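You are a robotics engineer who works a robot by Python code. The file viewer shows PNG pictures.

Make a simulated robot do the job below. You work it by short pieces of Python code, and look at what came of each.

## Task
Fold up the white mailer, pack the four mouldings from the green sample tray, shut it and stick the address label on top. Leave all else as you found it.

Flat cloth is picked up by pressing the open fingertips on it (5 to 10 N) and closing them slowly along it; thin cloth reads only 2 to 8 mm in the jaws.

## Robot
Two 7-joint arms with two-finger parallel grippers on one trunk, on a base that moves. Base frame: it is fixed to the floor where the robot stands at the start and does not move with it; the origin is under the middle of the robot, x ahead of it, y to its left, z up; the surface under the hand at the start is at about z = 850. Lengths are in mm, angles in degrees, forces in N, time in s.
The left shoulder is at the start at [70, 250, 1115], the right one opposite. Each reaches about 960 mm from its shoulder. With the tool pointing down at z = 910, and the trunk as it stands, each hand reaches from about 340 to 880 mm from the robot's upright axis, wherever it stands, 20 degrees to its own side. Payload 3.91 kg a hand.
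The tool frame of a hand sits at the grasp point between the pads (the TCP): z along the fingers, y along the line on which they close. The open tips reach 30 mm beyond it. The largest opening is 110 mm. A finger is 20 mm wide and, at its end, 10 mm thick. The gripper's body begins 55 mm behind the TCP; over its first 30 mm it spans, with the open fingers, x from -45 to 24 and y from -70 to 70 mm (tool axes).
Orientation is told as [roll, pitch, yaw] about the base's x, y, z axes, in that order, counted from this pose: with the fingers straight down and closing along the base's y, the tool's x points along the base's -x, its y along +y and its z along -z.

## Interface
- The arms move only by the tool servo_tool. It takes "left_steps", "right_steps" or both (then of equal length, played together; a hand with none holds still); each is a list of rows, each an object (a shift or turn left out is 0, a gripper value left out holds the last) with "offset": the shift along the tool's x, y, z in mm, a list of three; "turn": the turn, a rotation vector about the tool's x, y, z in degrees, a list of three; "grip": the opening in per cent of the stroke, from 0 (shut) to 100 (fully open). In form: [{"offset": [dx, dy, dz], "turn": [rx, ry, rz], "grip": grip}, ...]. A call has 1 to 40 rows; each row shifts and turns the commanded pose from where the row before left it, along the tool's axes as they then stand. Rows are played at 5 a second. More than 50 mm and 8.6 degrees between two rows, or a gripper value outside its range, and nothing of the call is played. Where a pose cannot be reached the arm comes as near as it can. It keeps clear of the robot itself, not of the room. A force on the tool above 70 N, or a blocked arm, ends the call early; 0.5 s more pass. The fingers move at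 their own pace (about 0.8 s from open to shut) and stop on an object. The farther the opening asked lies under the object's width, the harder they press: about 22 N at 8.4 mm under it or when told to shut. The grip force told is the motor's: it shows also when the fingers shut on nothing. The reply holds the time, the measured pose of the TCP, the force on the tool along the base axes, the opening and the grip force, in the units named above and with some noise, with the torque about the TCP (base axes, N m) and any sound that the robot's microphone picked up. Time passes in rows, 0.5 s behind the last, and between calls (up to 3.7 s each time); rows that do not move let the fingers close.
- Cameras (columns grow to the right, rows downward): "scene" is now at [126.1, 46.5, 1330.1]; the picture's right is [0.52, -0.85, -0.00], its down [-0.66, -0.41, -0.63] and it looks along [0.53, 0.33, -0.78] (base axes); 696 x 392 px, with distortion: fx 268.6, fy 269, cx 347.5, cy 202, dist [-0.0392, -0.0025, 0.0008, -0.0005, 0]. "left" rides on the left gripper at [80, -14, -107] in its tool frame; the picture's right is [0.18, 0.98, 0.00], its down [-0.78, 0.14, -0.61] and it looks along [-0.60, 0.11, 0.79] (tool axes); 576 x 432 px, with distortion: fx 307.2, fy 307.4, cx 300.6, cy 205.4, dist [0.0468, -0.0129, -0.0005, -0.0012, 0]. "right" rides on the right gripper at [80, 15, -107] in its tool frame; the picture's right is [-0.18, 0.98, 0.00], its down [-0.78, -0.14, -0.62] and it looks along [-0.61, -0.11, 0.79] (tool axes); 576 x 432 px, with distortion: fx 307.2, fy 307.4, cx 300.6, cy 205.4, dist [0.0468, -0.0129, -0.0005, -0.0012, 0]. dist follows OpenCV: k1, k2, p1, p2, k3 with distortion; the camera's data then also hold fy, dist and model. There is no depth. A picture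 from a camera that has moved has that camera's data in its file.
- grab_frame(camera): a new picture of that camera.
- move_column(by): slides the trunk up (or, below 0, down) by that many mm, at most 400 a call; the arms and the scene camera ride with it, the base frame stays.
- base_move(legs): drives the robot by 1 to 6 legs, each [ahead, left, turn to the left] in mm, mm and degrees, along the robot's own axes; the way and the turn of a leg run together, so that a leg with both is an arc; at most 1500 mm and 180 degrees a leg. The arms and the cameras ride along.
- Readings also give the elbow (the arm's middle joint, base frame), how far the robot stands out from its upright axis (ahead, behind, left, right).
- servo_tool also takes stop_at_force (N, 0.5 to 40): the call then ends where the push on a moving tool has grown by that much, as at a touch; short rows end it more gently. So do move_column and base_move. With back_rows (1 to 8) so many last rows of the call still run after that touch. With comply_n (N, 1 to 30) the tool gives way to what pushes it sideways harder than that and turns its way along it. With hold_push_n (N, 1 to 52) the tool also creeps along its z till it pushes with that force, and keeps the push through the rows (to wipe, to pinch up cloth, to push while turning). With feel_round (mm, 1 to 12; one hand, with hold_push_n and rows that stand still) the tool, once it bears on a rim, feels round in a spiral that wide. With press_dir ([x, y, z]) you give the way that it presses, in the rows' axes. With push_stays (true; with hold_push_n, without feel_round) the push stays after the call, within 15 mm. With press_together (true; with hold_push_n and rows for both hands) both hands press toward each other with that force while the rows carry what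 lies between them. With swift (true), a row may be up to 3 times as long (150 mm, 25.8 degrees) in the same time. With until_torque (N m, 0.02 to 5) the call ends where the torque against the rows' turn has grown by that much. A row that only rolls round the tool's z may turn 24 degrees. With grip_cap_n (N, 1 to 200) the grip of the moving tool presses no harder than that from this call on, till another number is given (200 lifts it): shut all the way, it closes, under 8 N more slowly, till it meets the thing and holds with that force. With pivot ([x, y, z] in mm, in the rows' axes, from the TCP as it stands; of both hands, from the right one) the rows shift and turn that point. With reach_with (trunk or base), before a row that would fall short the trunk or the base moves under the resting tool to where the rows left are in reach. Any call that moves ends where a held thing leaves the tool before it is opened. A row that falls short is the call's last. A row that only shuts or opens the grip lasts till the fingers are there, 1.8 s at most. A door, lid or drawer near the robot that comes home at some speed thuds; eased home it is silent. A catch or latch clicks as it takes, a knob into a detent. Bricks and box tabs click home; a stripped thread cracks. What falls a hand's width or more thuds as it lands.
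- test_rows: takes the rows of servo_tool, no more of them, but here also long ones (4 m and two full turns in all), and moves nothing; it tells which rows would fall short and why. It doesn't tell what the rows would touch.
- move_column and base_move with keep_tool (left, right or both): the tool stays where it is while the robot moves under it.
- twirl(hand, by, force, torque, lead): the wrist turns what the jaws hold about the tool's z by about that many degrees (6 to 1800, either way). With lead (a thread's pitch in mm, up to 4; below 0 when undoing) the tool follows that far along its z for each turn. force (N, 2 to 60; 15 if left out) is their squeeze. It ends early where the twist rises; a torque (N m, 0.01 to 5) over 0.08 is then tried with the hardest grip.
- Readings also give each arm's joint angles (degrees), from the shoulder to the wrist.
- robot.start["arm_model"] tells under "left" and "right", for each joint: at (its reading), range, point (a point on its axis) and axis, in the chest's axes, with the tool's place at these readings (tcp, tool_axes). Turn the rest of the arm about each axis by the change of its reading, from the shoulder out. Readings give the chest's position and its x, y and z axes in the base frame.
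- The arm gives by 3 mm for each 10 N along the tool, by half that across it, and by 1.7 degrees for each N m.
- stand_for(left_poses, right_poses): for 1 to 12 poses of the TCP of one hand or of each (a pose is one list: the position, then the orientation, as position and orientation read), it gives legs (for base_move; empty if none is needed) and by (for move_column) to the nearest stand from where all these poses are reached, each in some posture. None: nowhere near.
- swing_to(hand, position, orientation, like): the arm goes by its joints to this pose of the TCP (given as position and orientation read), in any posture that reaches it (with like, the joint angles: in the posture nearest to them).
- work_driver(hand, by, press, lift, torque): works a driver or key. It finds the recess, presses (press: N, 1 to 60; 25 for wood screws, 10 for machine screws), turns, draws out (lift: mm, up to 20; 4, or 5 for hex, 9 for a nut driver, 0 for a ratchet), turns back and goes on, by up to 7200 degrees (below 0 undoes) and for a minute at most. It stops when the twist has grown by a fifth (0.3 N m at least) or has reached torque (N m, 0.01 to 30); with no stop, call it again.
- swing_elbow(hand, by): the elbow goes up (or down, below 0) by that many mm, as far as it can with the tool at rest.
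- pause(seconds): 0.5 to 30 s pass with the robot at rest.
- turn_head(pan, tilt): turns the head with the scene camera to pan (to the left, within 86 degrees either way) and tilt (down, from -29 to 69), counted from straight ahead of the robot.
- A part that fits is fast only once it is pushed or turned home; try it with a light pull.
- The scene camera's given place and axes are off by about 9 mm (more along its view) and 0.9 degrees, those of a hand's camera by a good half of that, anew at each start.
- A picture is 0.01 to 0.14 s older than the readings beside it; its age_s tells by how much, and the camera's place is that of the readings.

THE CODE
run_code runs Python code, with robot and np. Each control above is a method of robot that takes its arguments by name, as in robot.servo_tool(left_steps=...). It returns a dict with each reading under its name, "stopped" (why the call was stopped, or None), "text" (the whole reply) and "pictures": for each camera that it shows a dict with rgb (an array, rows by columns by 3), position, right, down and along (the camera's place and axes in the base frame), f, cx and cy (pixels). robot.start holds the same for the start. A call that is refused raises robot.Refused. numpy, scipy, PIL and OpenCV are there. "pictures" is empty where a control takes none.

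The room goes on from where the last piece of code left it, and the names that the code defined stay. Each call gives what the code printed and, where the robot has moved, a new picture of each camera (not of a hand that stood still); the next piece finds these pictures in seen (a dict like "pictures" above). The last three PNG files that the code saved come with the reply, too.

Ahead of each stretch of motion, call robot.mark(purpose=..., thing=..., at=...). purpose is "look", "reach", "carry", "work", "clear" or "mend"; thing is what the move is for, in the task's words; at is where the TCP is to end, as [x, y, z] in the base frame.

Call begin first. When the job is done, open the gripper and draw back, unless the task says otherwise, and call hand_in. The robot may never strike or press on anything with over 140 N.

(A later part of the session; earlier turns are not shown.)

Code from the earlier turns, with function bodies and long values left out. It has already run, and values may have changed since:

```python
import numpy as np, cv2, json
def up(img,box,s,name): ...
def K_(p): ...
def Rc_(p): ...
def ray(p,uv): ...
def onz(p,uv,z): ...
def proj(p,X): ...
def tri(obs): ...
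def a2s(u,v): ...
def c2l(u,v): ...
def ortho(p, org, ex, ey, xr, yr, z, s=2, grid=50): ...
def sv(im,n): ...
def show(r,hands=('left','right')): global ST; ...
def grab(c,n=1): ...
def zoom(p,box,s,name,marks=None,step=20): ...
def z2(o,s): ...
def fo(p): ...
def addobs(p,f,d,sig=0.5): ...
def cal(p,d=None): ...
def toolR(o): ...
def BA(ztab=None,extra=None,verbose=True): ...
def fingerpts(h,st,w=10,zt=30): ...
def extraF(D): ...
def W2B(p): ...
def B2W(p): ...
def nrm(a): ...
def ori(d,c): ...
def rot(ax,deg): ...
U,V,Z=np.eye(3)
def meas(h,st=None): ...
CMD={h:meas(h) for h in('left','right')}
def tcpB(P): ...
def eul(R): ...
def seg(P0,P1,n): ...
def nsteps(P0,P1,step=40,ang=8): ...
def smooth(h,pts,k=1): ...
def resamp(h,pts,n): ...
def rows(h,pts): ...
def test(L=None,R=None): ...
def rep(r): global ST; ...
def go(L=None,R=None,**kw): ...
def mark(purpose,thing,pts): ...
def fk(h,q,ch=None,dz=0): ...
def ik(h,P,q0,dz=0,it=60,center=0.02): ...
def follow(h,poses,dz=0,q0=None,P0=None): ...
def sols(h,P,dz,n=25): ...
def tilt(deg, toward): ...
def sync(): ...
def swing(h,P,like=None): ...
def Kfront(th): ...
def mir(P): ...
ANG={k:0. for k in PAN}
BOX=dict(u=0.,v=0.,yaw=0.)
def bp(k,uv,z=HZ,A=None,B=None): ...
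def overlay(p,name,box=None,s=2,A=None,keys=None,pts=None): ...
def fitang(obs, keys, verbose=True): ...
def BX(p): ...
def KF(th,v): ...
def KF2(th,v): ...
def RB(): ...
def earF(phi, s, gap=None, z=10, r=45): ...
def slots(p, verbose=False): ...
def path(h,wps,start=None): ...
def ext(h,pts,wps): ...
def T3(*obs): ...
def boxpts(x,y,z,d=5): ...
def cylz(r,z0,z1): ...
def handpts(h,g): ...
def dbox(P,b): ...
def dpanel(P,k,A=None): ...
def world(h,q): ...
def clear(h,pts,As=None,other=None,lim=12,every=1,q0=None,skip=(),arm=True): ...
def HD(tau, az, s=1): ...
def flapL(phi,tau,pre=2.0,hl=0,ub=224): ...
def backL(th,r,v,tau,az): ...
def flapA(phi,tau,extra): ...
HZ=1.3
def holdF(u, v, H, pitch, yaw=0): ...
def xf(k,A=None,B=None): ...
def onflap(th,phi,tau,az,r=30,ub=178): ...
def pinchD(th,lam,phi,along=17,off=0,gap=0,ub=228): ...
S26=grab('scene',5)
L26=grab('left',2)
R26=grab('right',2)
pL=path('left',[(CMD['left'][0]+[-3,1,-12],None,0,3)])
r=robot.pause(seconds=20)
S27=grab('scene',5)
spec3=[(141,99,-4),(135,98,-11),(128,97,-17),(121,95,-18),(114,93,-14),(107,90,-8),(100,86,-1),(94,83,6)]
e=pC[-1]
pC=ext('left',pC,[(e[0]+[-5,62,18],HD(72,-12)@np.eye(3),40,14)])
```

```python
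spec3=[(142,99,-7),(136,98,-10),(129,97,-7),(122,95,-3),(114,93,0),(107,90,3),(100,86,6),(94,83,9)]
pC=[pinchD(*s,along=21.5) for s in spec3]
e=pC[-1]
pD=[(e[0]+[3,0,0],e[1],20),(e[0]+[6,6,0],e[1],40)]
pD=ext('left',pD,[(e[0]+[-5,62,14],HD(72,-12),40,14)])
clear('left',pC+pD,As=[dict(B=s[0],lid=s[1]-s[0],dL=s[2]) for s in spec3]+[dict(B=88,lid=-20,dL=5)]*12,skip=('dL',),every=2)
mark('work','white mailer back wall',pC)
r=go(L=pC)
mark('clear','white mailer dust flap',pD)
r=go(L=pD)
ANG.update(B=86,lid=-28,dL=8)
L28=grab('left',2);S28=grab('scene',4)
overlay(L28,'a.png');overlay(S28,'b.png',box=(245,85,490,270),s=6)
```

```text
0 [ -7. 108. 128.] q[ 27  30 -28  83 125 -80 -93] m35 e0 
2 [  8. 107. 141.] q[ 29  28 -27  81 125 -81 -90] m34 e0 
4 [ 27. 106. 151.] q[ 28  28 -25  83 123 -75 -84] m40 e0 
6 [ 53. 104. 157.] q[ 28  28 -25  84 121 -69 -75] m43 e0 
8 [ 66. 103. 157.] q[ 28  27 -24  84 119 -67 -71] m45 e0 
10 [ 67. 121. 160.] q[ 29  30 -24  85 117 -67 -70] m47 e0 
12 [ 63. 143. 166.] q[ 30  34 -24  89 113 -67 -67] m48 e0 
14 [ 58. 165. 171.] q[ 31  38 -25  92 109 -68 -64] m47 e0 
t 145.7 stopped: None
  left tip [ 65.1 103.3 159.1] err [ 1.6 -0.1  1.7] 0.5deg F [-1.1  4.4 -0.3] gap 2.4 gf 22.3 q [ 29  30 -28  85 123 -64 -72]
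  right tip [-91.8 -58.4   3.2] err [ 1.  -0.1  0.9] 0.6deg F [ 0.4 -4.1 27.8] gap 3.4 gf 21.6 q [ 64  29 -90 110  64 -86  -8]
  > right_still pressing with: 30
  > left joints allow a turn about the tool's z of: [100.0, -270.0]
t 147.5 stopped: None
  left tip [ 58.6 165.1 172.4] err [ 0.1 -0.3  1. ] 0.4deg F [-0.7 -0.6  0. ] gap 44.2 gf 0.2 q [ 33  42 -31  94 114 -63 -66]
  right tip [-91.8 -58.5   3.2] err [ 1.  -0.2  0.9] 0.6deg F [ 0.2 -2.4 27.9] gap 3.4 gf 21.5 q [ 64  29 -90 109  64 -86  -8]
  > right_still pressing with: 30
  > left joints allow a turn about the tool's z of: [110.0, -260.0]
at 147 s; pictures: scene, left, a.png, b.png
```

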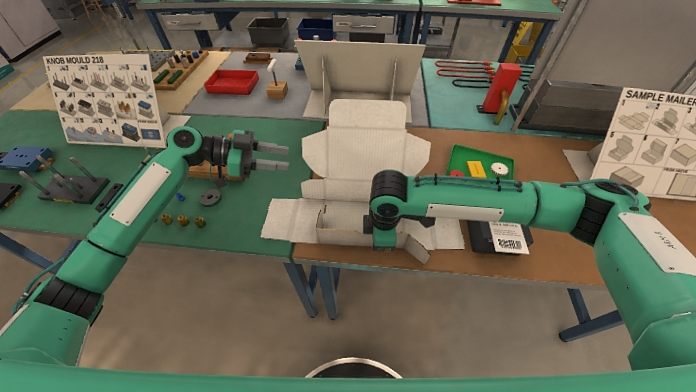

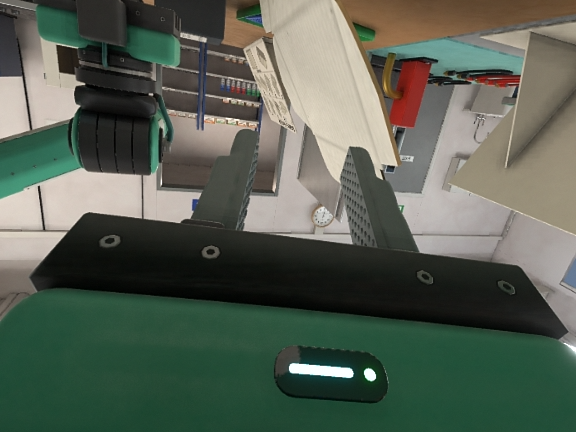

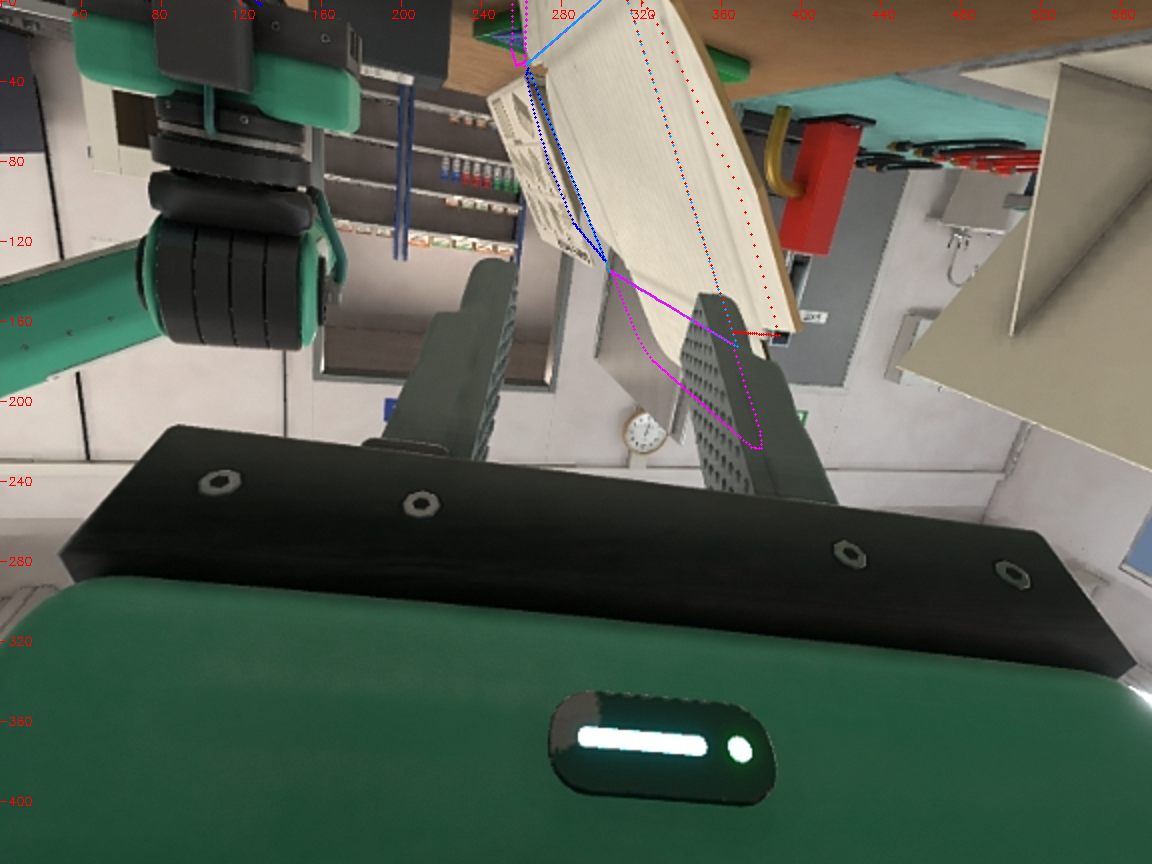

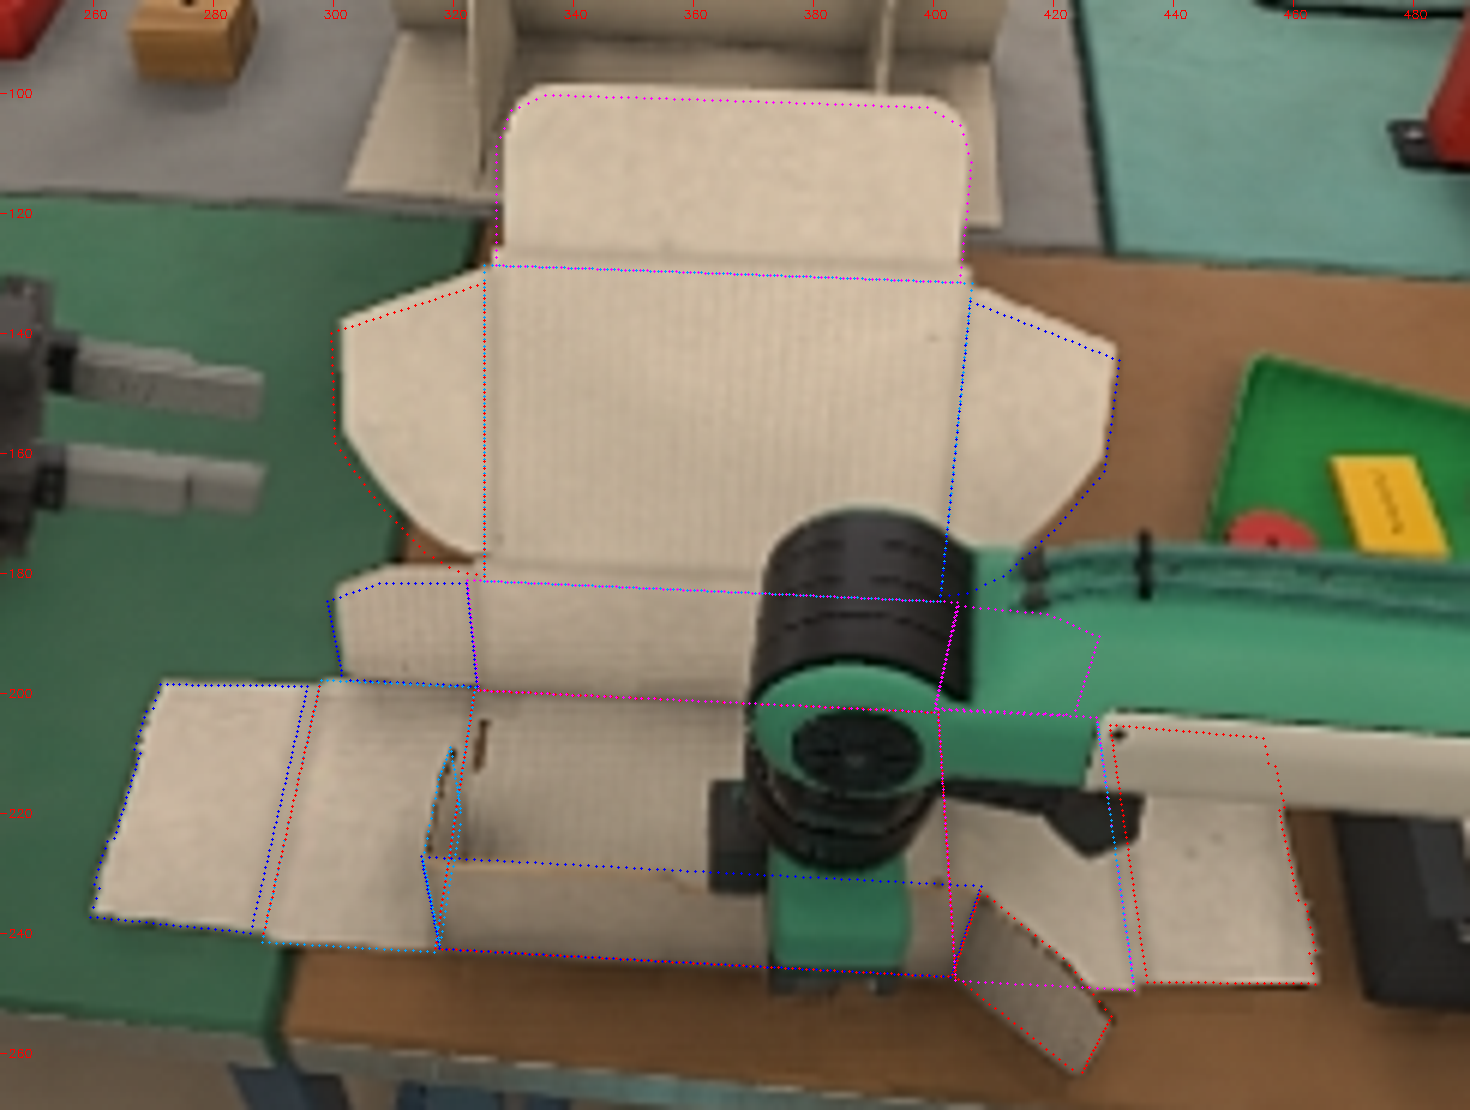

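```python
g=z2((0,0),2);f=z2((245,85),6)
BOX.update(pitch=-1)
obs=[(L28,'dL',(257,168.5),g(798,331),1.3),(L28,'lid',(146.7,-103),g(545,67),2.6),(L28,'lid',(286.5,-103),g(622,250),2.6),
(S28,'IL',(65.7,268.6),f(163,681),2.6),(S28,'IL',(-65.7,268.6),f(94,917),2.6),(S28,'eBL',(129,178),f(337,586),2.6),(S28,'dL',(257,168.5),f(340,319),2.6),(S28,'dL',(209,168.5),f(344,428),2.6),(S28,'dR',(257,-168.5),f(1117,346),2.6),(S28,'IR',(-65.7,-268.6),f(1320,984),2.6),(S28,'lid',(286.5,103),f(492,248),2.6),(S28,'lid',(286.5,-103),f(971,268),2.6),(S28,'lid',(147.5,103),f(485,556),2.6)]
fitang(obs,['u','v','yaw','B','lid','dL','pitch'])
def HC(tau,s=1,pitch=0):
    # fingers leaning tau toward the box middle (and pitch away from the robot), closing across the box, camera on the robot's side
    return RB()@rot(V,-pitch)@ori(tilt(tau,-s*V),-U)
def supp(R,n,gap=0,hx=10,hy=11): return hx*abs(n@R[:,0])+(hy+gap/2)*abs(n@R[:,1])
def earB(phi,s,tau,pitch,r=47,z=20):
    k='eBL' if s>0 else 'eBR';A=dict(ANG,B=88);A[k]=phi;Rk,t=xf(k,A);n=-Rk[:,2];R=HC(tau,s,pitch)
    return (bp(k,(71.5+z,s*(110.8+r)),0,A)+supp(R,n)*n,R,0)
spec=[(-12,45,0),(0,45,0),(13,45,0),(26,45,0),(39,44,2),(52,42,4),(65,40,6),(78,37,8),(91,34,10),(104,32,10),(117,30,10),(130,30,10),(142,30,10),(153,30,10)]
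pE=[earB(p,1,t,pi) for p,t,pi in spec]
a=pE[0]
pA=path('left',[([85,195,90],HC(52,1,5),10,20),(a[0]+[6,32,10],a[1],0,20),(a[0]+[4,4,0],a[1],0,15)])
q=clear('left',pA,every=3);clear('left',pE,As=[dict(eBL=max(0,s[0]),B=88) for s in spec],q0=q);test(L=pA+pE);
```

```text
{'u': -18.1, 'v': -16.8, 'yaw': -4.4, 'B': 77.1, 'lid': -20.7, 'dL': 16.9, 'pitch': 0.9} [ 0.1  0.1 -1.4 -2.7  3.3  6.2  0.4  0.2 -0.3 -1.  -0.2  0.7  1.1  0.2  0.7  0.5  0.1  0.8 -0.2  0.8  0.8  0.9  0.3  0.9  1.2  1.4]
0 [ 61. 168. 164.] q[ 34  43 -32  92 113 -63 -58] m51 e0 
3 [ 68. 176. 142.] q[ 37  44 -37  91 109 -63 -35] m52 e0 
6 [ 75. 184. 120.] q[ 41  44 -42  87 107 -66 -14] m49 e0 
9 [ 83. 192.  97.] q[ 46  43 -47  82 107 -71   6] m44 e0 body-key 17
12 [ 89. 178.  59.] q[ 48  39 -51  76 103 -73  14] m42 e0 body-key 19
15 [ 93. 148.  23.] q[ 49  35 -54  73  99 -72  16] m43 e0 fing-eBL 5, body-key 20, arm-key 21
16 [ 92. 134.  18.] q[ 49  33 -55  73  98 -71  17] m44 e0 fing-eBL 3, body-dL 7
0 [ 88. 130.  18.] q[ 48  33 -55  74  98 -70  18] m45 e0 body-dL 6
1 [ 78. 134.  18.] q[ 47  35 -55  76  98 -70  19] m45 e0 fing-eBL 0, body-dL 8
2 [ 69. 137.  19.] q[ 46  36 -55  78  98 -70  20] m45 e0 fing-eBL 2, body-dL 9
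3 [ 58. 137.  19.] q[ 46  37 -55  81  97 -69  21] m46 e0 fing-eBL 2, body-dL 9
4 [ 48. 135.  20.] q[ 44  39 -55  85  95 -67  22] m48 e0 fing-eBL 2, body-dL 10
5 [ 38. 130.  20.] q[ 44  40 -56  89  92 -65  25] m50 e0 fing-eBL 2
6 [ 28. 123.  21.] q[ 44  41 -57  93  88 -63  28] m51 e0 fing-eBL 2
7 [ 21. 113.  21.] q[ 44  41 -59  96  82 -62  33] m48 e0 fing-eBL 3
8 [ 16. 101.  21.] q[ 45  40 -61  99  77 -62  38] m45 e0 fing-eBL 3
9 [14. 92. 21.] q[ 46  39 -62 100  74 -63  41] m44 e0 fing-eBL 2
10 [14. 83. 21.] q[ 47  38 -63 100  71 -65  44] m44 e0 fing-eBL 2
11 [16. 72. 21.] q[ 48  36 -63  99  70 -65  45] m45 e0 fing-eBL 2
12 [21. 63. 21.] q[ 48  35 -64  98  70 -65  45] m46 e0 fing-eBL 2, body-dL 12
13 [27. 55. 21.] q[ 49  34 -64  97  70 -65  45] m47 e0 fing-eBL 2, body-dL 4
31 every row is in reach
at 147 s; pictures: scene
```

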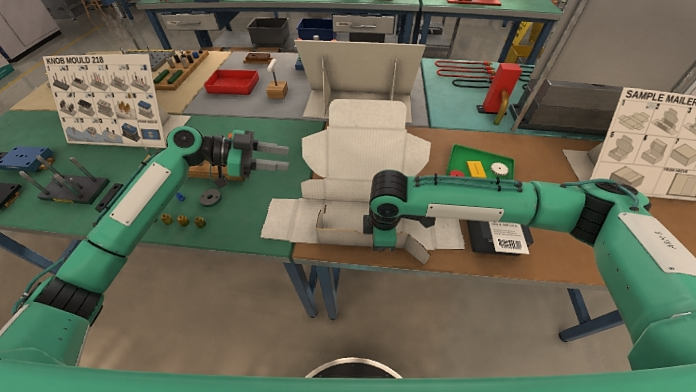

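```python
BOX['pitch']=0;ANG['B']=78
spec=[(-14,45,0),(0,45,0),(13,45,0),(26,45,0),(39,44,2),(52,42,4),(65,40,6),(78,37,8),(91,34,10),(104,32,12),(117,30,13),(130,30,14),(142,30,15),(151,30,15),(158,30,15)]
pE=[earB(p,1,t,pi) for p,t,pi in spec]
a=pE[0]
pA=path('left',[([80,190,90],HC(52,1,5),10,20),(a[0]+[6,34,12],a[1],0,20),(a[0]+[4,6,0],a[1],0,15)])
mark('reach','white mailer back left ear',pA)
r=go(L=pA)
mark('work','white mailer back left ear',pE)
r=go(L=pE)
r=robot.pause(seconds=6);rep(r)
ANG['eBL']=152
L29=grab('left',2);S29=grab('scene',4)
overlay(L29,'a.png');overlay(S29,'b.png',box=(245,85,490,270),s=6)
```

```text
t 151.5 stopped: None
  left tip [ 94.2 133.4  20.4] err [ 1.  -1.3 -0.1] 0.4deg F [-0.  -0.1  0. ] gap 0.0 gf 15.4 q [ 50  34 -56  74  99 -70  18]
  right tip [-91.8 -58.4   3.2] err [ 1.  -0.1  0.9] 0.6deg F [ 1.2 -3.  28.3] gap 3.4 gf 21.8 q [ 64  29 -90 110  64 -86  -8]
  > right_still pressing with: 30
  > left joints allow a turn about the tool's z of: [190.0, -160.0]
t 154.8 stopped: None
  left tip [31.6 50.  22.6] err [ 1.1 -1.4  0.3] 0.3deg F [-0.8  1.2  0.8] gap 0.0 gf 14.7 q [ 49  34 -66 100  65 -61  47]
  right tip [-92.4 -58.3   3.2] err [ 0.4 -0.   0.9] 0.7deg F [-0.5 -2.8 27.6] gap 3.7 gf 21.4 q [ 64  29 -90 110  64 -86  -8]
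  > right_still pressing with: 30
  > left joints allow a turn about the tool's z of: [230.0, -160.0]
t 160.8 stopped: None
  left tip [31.3 49.9 22.7] err [ 0.7 -1.6  0.4] 0.2deg F [-0.6  1.6 -0.6] gap 0.0 gf 15.5 q [ 49  34 -66 100  65 -61  47]
  right tip [-92.4 -58.2   3.2] err [0.4 0.1 0.9] 0.7deg F [ 0.7 -0.5 28.5] gap 3.7 gf 22.3 q [ 64  29 -90 110  64 -86  -8]
  > left_mean force: [-0.43, 0.2, 0.31]
  > right_mean force: [0.44, -1.57, 28.36]
  > right_still pressing with: 30
at 161 s; pictures: scene, left, a.png, b.png
```

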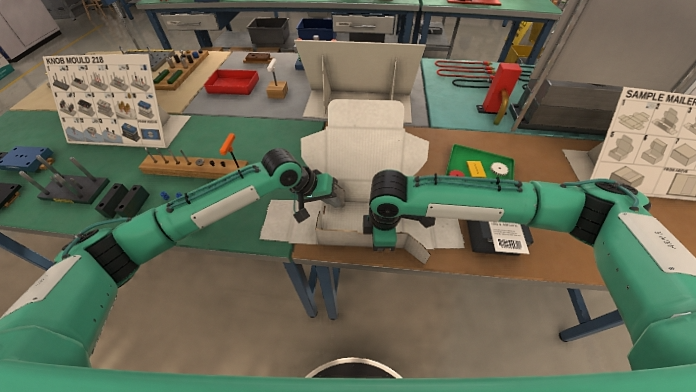

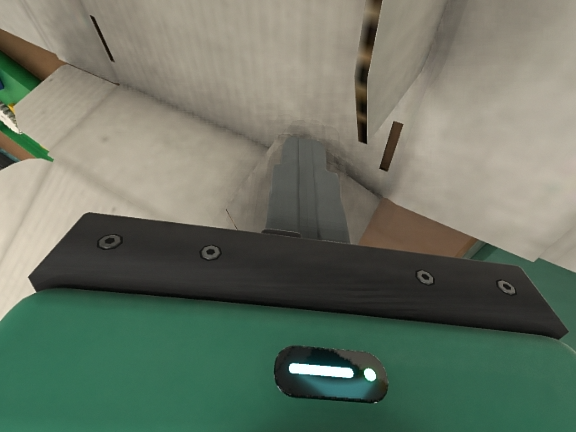

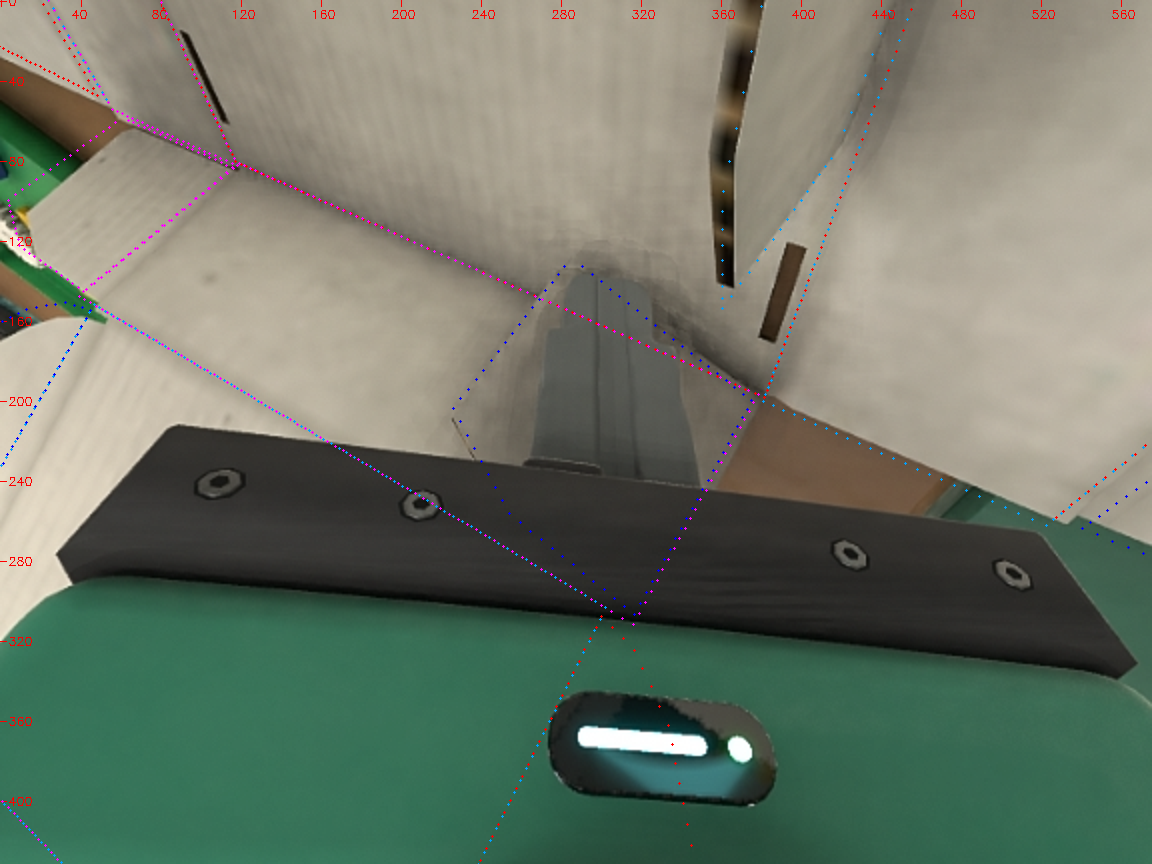

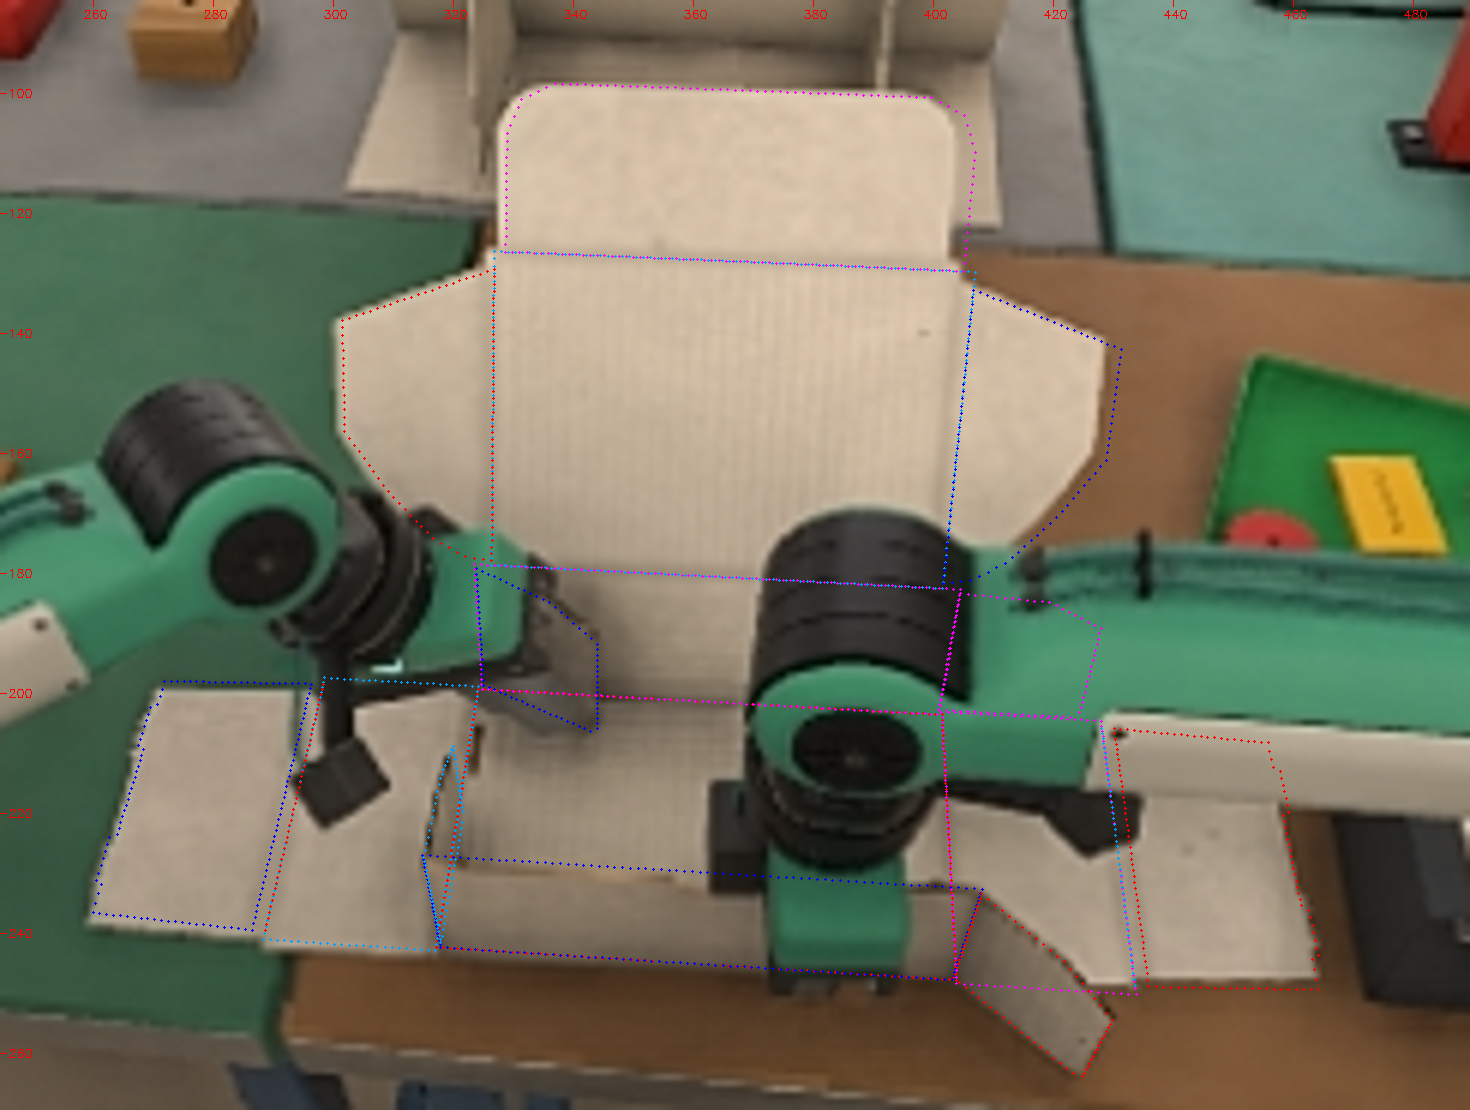

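```python
g=z2((0,0),2);f=z2((245,85),6)
obs=[(L29,'base',(52.5,107.2),g(767,340),2.6),(L29,'base',(23,107.2),g(796,246),2.6),(L29,'base',(52.5,-107.2),g(226,123),2.6),(L29,'OL',(73.2,189.6),g(1066,524),2.6),(S29,'IL',(65.7,268.6),f(160,689),2.6),(S29,'IL',(-65.7,268.6),f(86,924),2.6),(S29,'IR',(-65.7,-268.6),f(1318,977),2.6)]
fitang(obs,['u','v','yaw'])
pE=[earB(p,1,t,pi) for p,t,pi in [(146,30,14),(132,30,14),(117,30,13),(102,32,12),(87,34,10),(72,36,8)]]
pE=ext('left',pE,[(BX([15,190,30]),HC(38),0,25),(BX([0,270,22]),HC(38),0,25),(BX([0,292,11]),HC(38),0,15)])
clear('left',pE,As=[dict(eBL=p) for p in(146,132,117,102,88)]+[dict(eBL=88)]*20,every=3)
mark('reach','white mailer left side wall',pE)
r=go(L=pE)
ANG['eBL']=88
L30=grab('left',2);S30=grab('scene',4)
overlay(L30,'a.png');overlay(S30,'b.png',box=(280,160,400,260),s=10)
```

```text
{'u': -19.0, 'v': -16.3, 'yaw': -3.2} [ 0.2 -0.   0.4  0.3 -0.5  0.3 -0.2 -0.5 -0.5  0.1  0.7  0.   0.2  0.2]
0 [20. 61. 23.] q[ 48  36 -65 101  66 -61  48] m43 e0 
3 [11. 95. 23.] q[ 46  41 -64 102  72 -60  43] m42 e0 fing-eBL 3
6 [ 16. 137.  25.] q[ 46  44 -61  97  86 -62  33] m47 e0 
9 [  4. 193.  28.] q[ 45  49 -58  95  95 -67  28] m48 e0 
12 [ -4. 253.  22.] q[ 42  55 -56  93 100 -68  20] m47 e0 
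14 [ -3. 275.  11.] q[ 41  56 -55  91 101 -68  16] m47 e0 body-small 16
t 164.2 stopped: None
  left tip [ -2.2 274.7  10.6] err [ 0.6 -0.5 -0.4] 0.3deg F [-0.7 -0.2  0. ] gap 0.0 gf 15.0 q [ 41  56 -56  92 101 -67  17]
  right tip [-92.4 -58.2   3.2] err [0.4 0.1 0.9] 0.8deg F [-0.8 -3.1 27.7] gap 3.5 gf 22.3 q [ 64  29 -90 109  64 -85  -8]
  > right_still pressing with: 30
  > left joints allow a turn about the tool's z of: [190.0, -160.0]
at 164 s; pictures: scene, left, a.png, b.png
```

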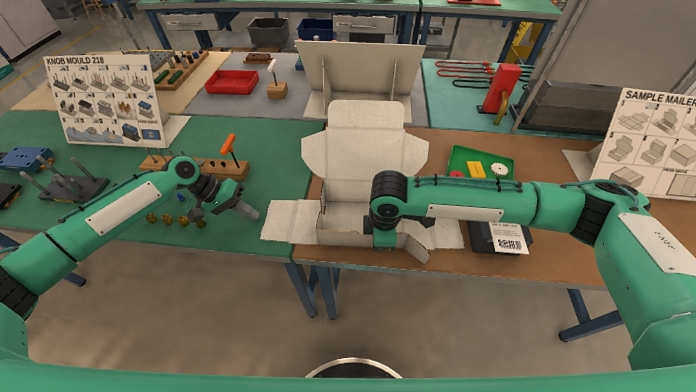

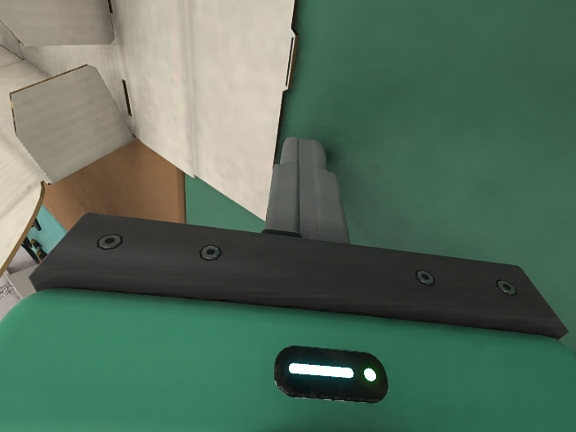

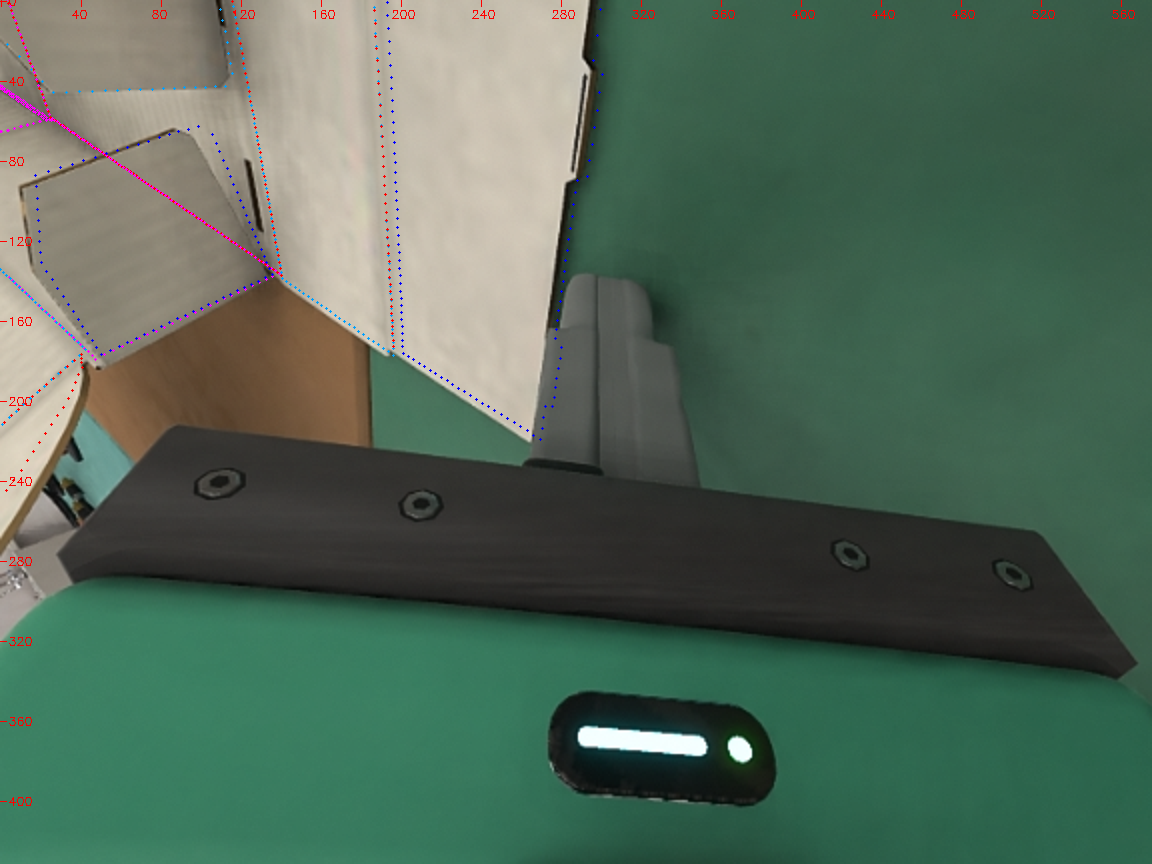

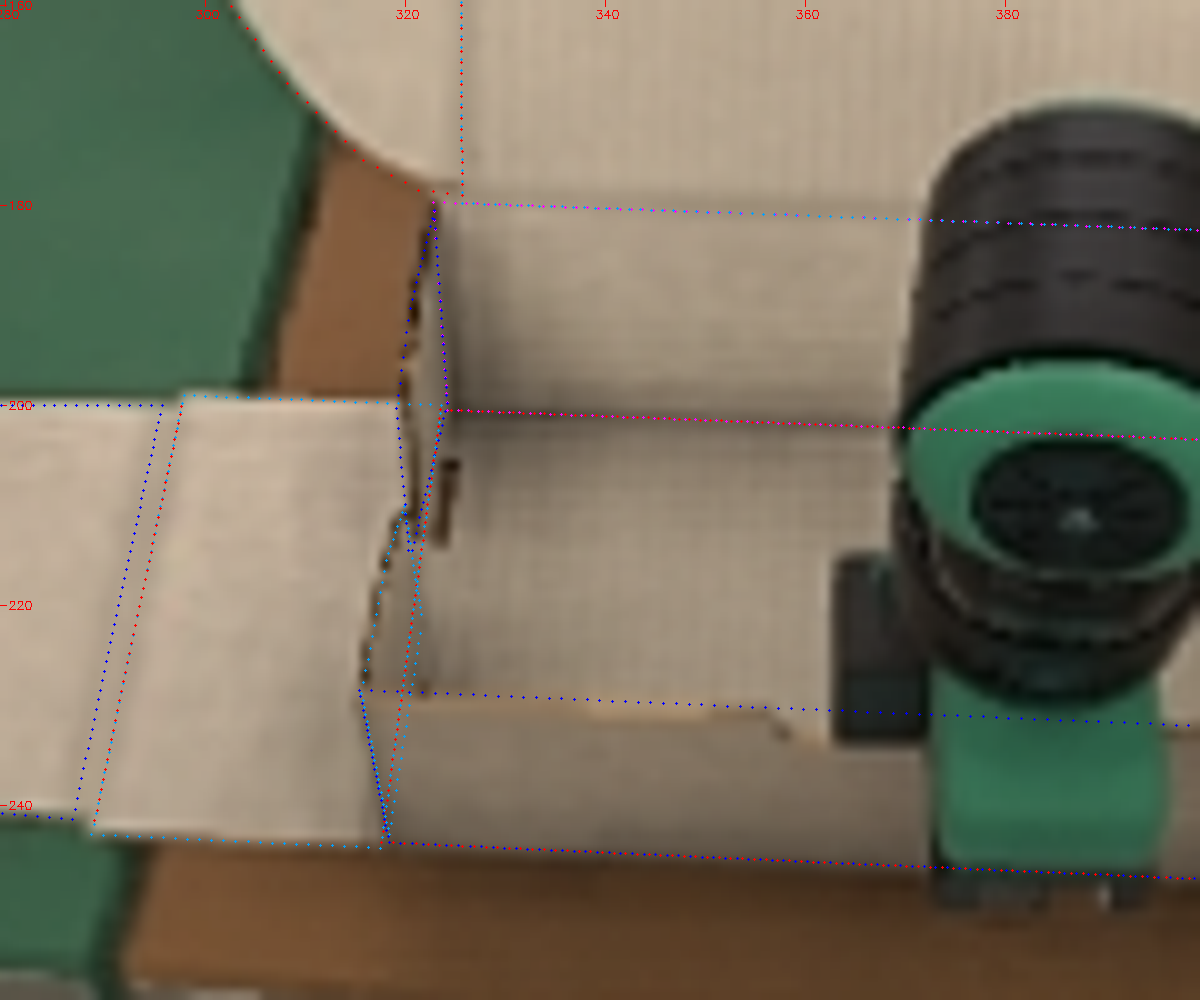

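```python
ANG.update(eBL=91.5,B=75,lid=-20,dL=12,F=89)
def holdF2(u,v,H,roll,yaw=0,pitch=0):
    Rb=rot(Z,yaw)@rot(V,pitch)@rot(U,roll);p=np.array([-71.5,0,HZ])
    return (np.array([u,v,H])+rot(Z,yaw)@p+Rb@(np.array([-72,-45,2.8])-p),Rb@ori(-Z,-V),0)
CMD['right']=(meas('right')[0]+[0,1,-13],ori(-Z,-V))
a=holdF2(-20,-14,37,7)
pR=path('right',[(CMD['right'][0]+[0,0,16],None,0,8),(a[0],a[1],0,8)])
mark('carry','white mailer',pR)
r=go(R=pR)
BOX.update(u=-20,v=-14,yaw=0,z=37,roll=7,pitch=2);ANG['F']=88
L31=grab('left',2);S31=grab('scene',4)
overlay(L31,'a.png');overlay(S31,'b.png',box=(235,85,490,270),s=6)
```

```text
t 165.9 stopped: None
  left tip [ -0.9 273.7  10.1] err [ 1.8 -1.5 -0.9] 0.3deg F [-0.7 -0.4 -0.2] gap 0.0 gf 15.3 q [ 41  56 -56  92 101 -67  17]
  right tip [-92.7 -59.9  35.3] err [-0.7 -1.1  1. ] 0.2deg F [ 0.1 -0.5  0.7] gap 2.8 gf 21.7 q [ 64  33 -86 114  67 -82 -10]
  > right joints allow a turn about the tool's z of: [200.0, -170.0]
at 166 s; pictures: scene, right, a.png, b.png
```

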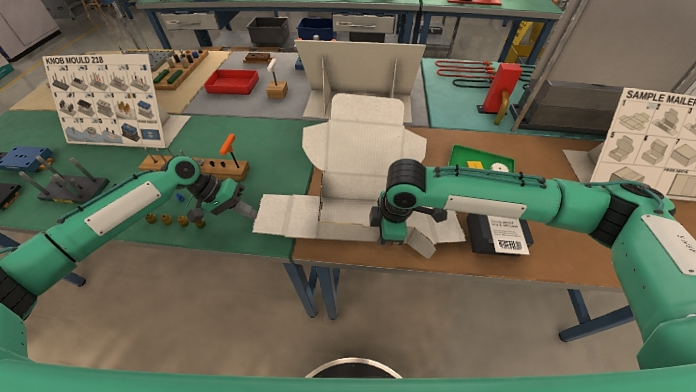

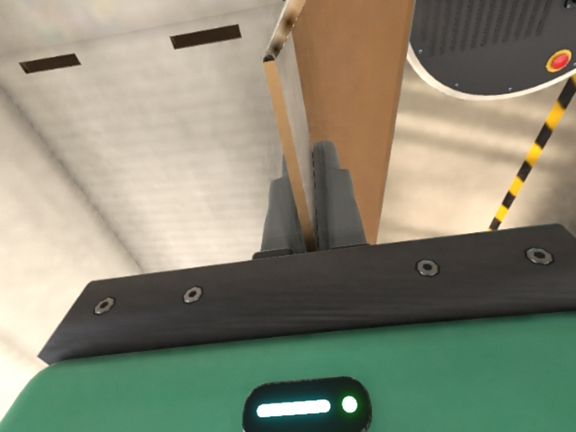

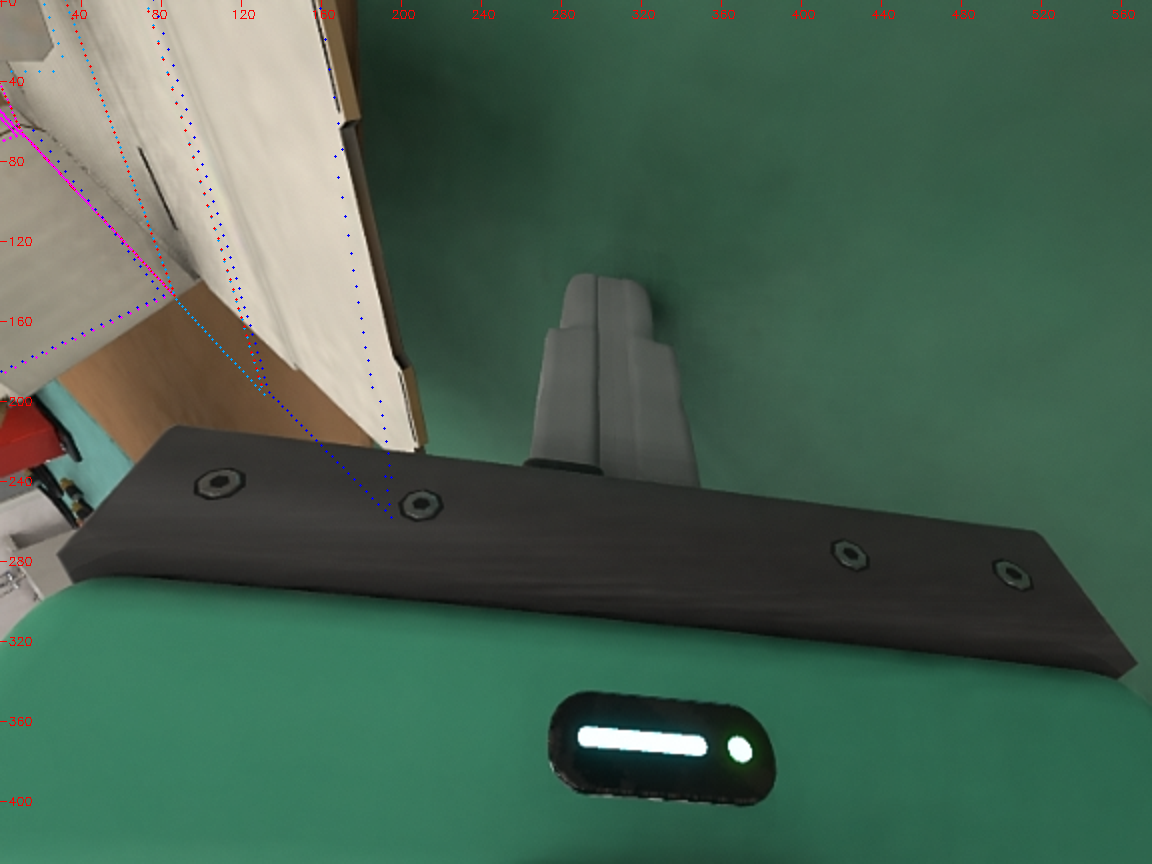

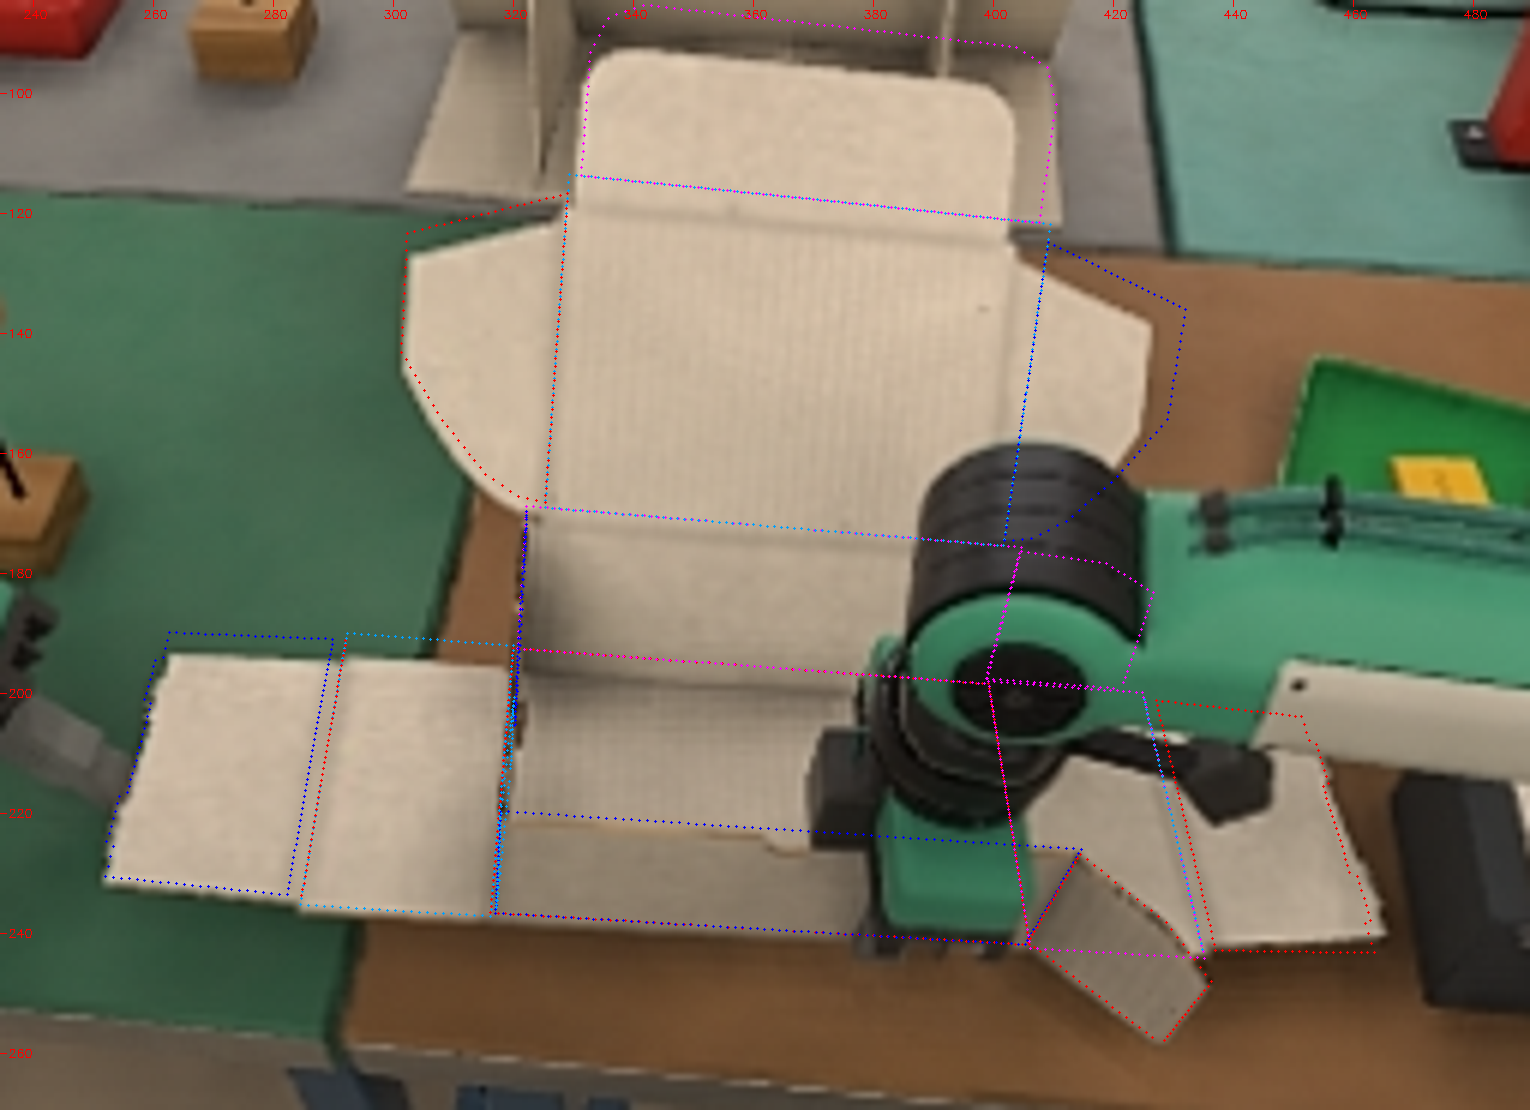

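```python
BOX.update(roll=0,pitch=0,z=0)
pL=path('left',[([-14,250,11],HC(42),0,14),([-20,224,12],HC(43),0,10)])
mark('reach','white mailer left side wall',pL)
r=go(L=pL)
a=holdF2(-20,-14,-1,0)
pR=path('right',[(a[0],a[1],0,6)]);pL=path('left',[([-20,210,16],HC(43),0,6)])
mark('work','white mailer left side wall',pL)
r=go(L=pL,R=pR)
r=go(R=path('right',[(None,None,None,None,5)]),hold_push_n=30,push_stays=True)
ANG.update(OL=22,F=90)
L32=grab('left',2);S32=grab('scene',4);R32=grab('right',2)
overlay(L32,'a.png');overlay(S32,'b.png',box=(235,85,490,270),s=6)
```

```text
t 167.2 stopped: None
  left tip [-18.8 222.9  11.2] err [ 1.2 -1.1 -0.8] 0.2deg F [-0.6 -0.4  0.6] gap 0.0 gf 14.9 q [ 38  55 -55  97 101 -60  22]
  right tip [-92.5 -60.1  35. ] err [-0.5 -1.2  0.7] 0.2deg F [ 0.4 -0.   0.4] gap 2.8 gf 21.9 q [ 64  33 -86 114  67 -82 -11]
  > left joints allow a turn about the tool's z of: [190.0, -150.0]
t 168.9 stopped: None
  left tip [-17.8 209.7  15.5] err [ 2.2 -0.3 -0.5] 0.3deg F [ 0.2  1.2 -0.8] gap 0.0 gf 15.3 q [ 38  54 -56  98  99 -60  25]
  right tip [-92.9 -59.9   3. ] err [-0.9 -0.9  1.2] 0.5deg F [ 0.4 -0.9  2.6] gap 2.8 gf 21.8 q [ 64  29 -90 110  64 -86  -9]
  > left joints allow a turn about the tool's z of: [190.0, -150.0]
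  > right joints allow a turn about the tool's z of: [200.0, -170.0]
t 170.1 stopped: None
  left tip [-19.3 209.6  15.1] err [ 0.7 -0.4 -0.9] 0.3deg F [-1.   1.  -0.3] gap 0.0 gf 15.6 q [ 38  54 -56  98  99 -60  24]
  right tip [-92.8 -59.9   2.9] err [-0.8 -0.9  1.1] 0.6deg F [-3.  -5.9 28. ] gap 2.8 gf 21.8 q [ 64  29 -89 109  64 -86  -9]
  > left_mean force: [-0.19, 1.09, -0.66]
  > right_mean force: [0.42, -4.54, 24.28]
  > right_still pressing with: 30
  > right joints allow a turn about the tool's z of: [210.0, -170.0]
at 170 s; pictures: scene, right, left, a.png, b.png
```

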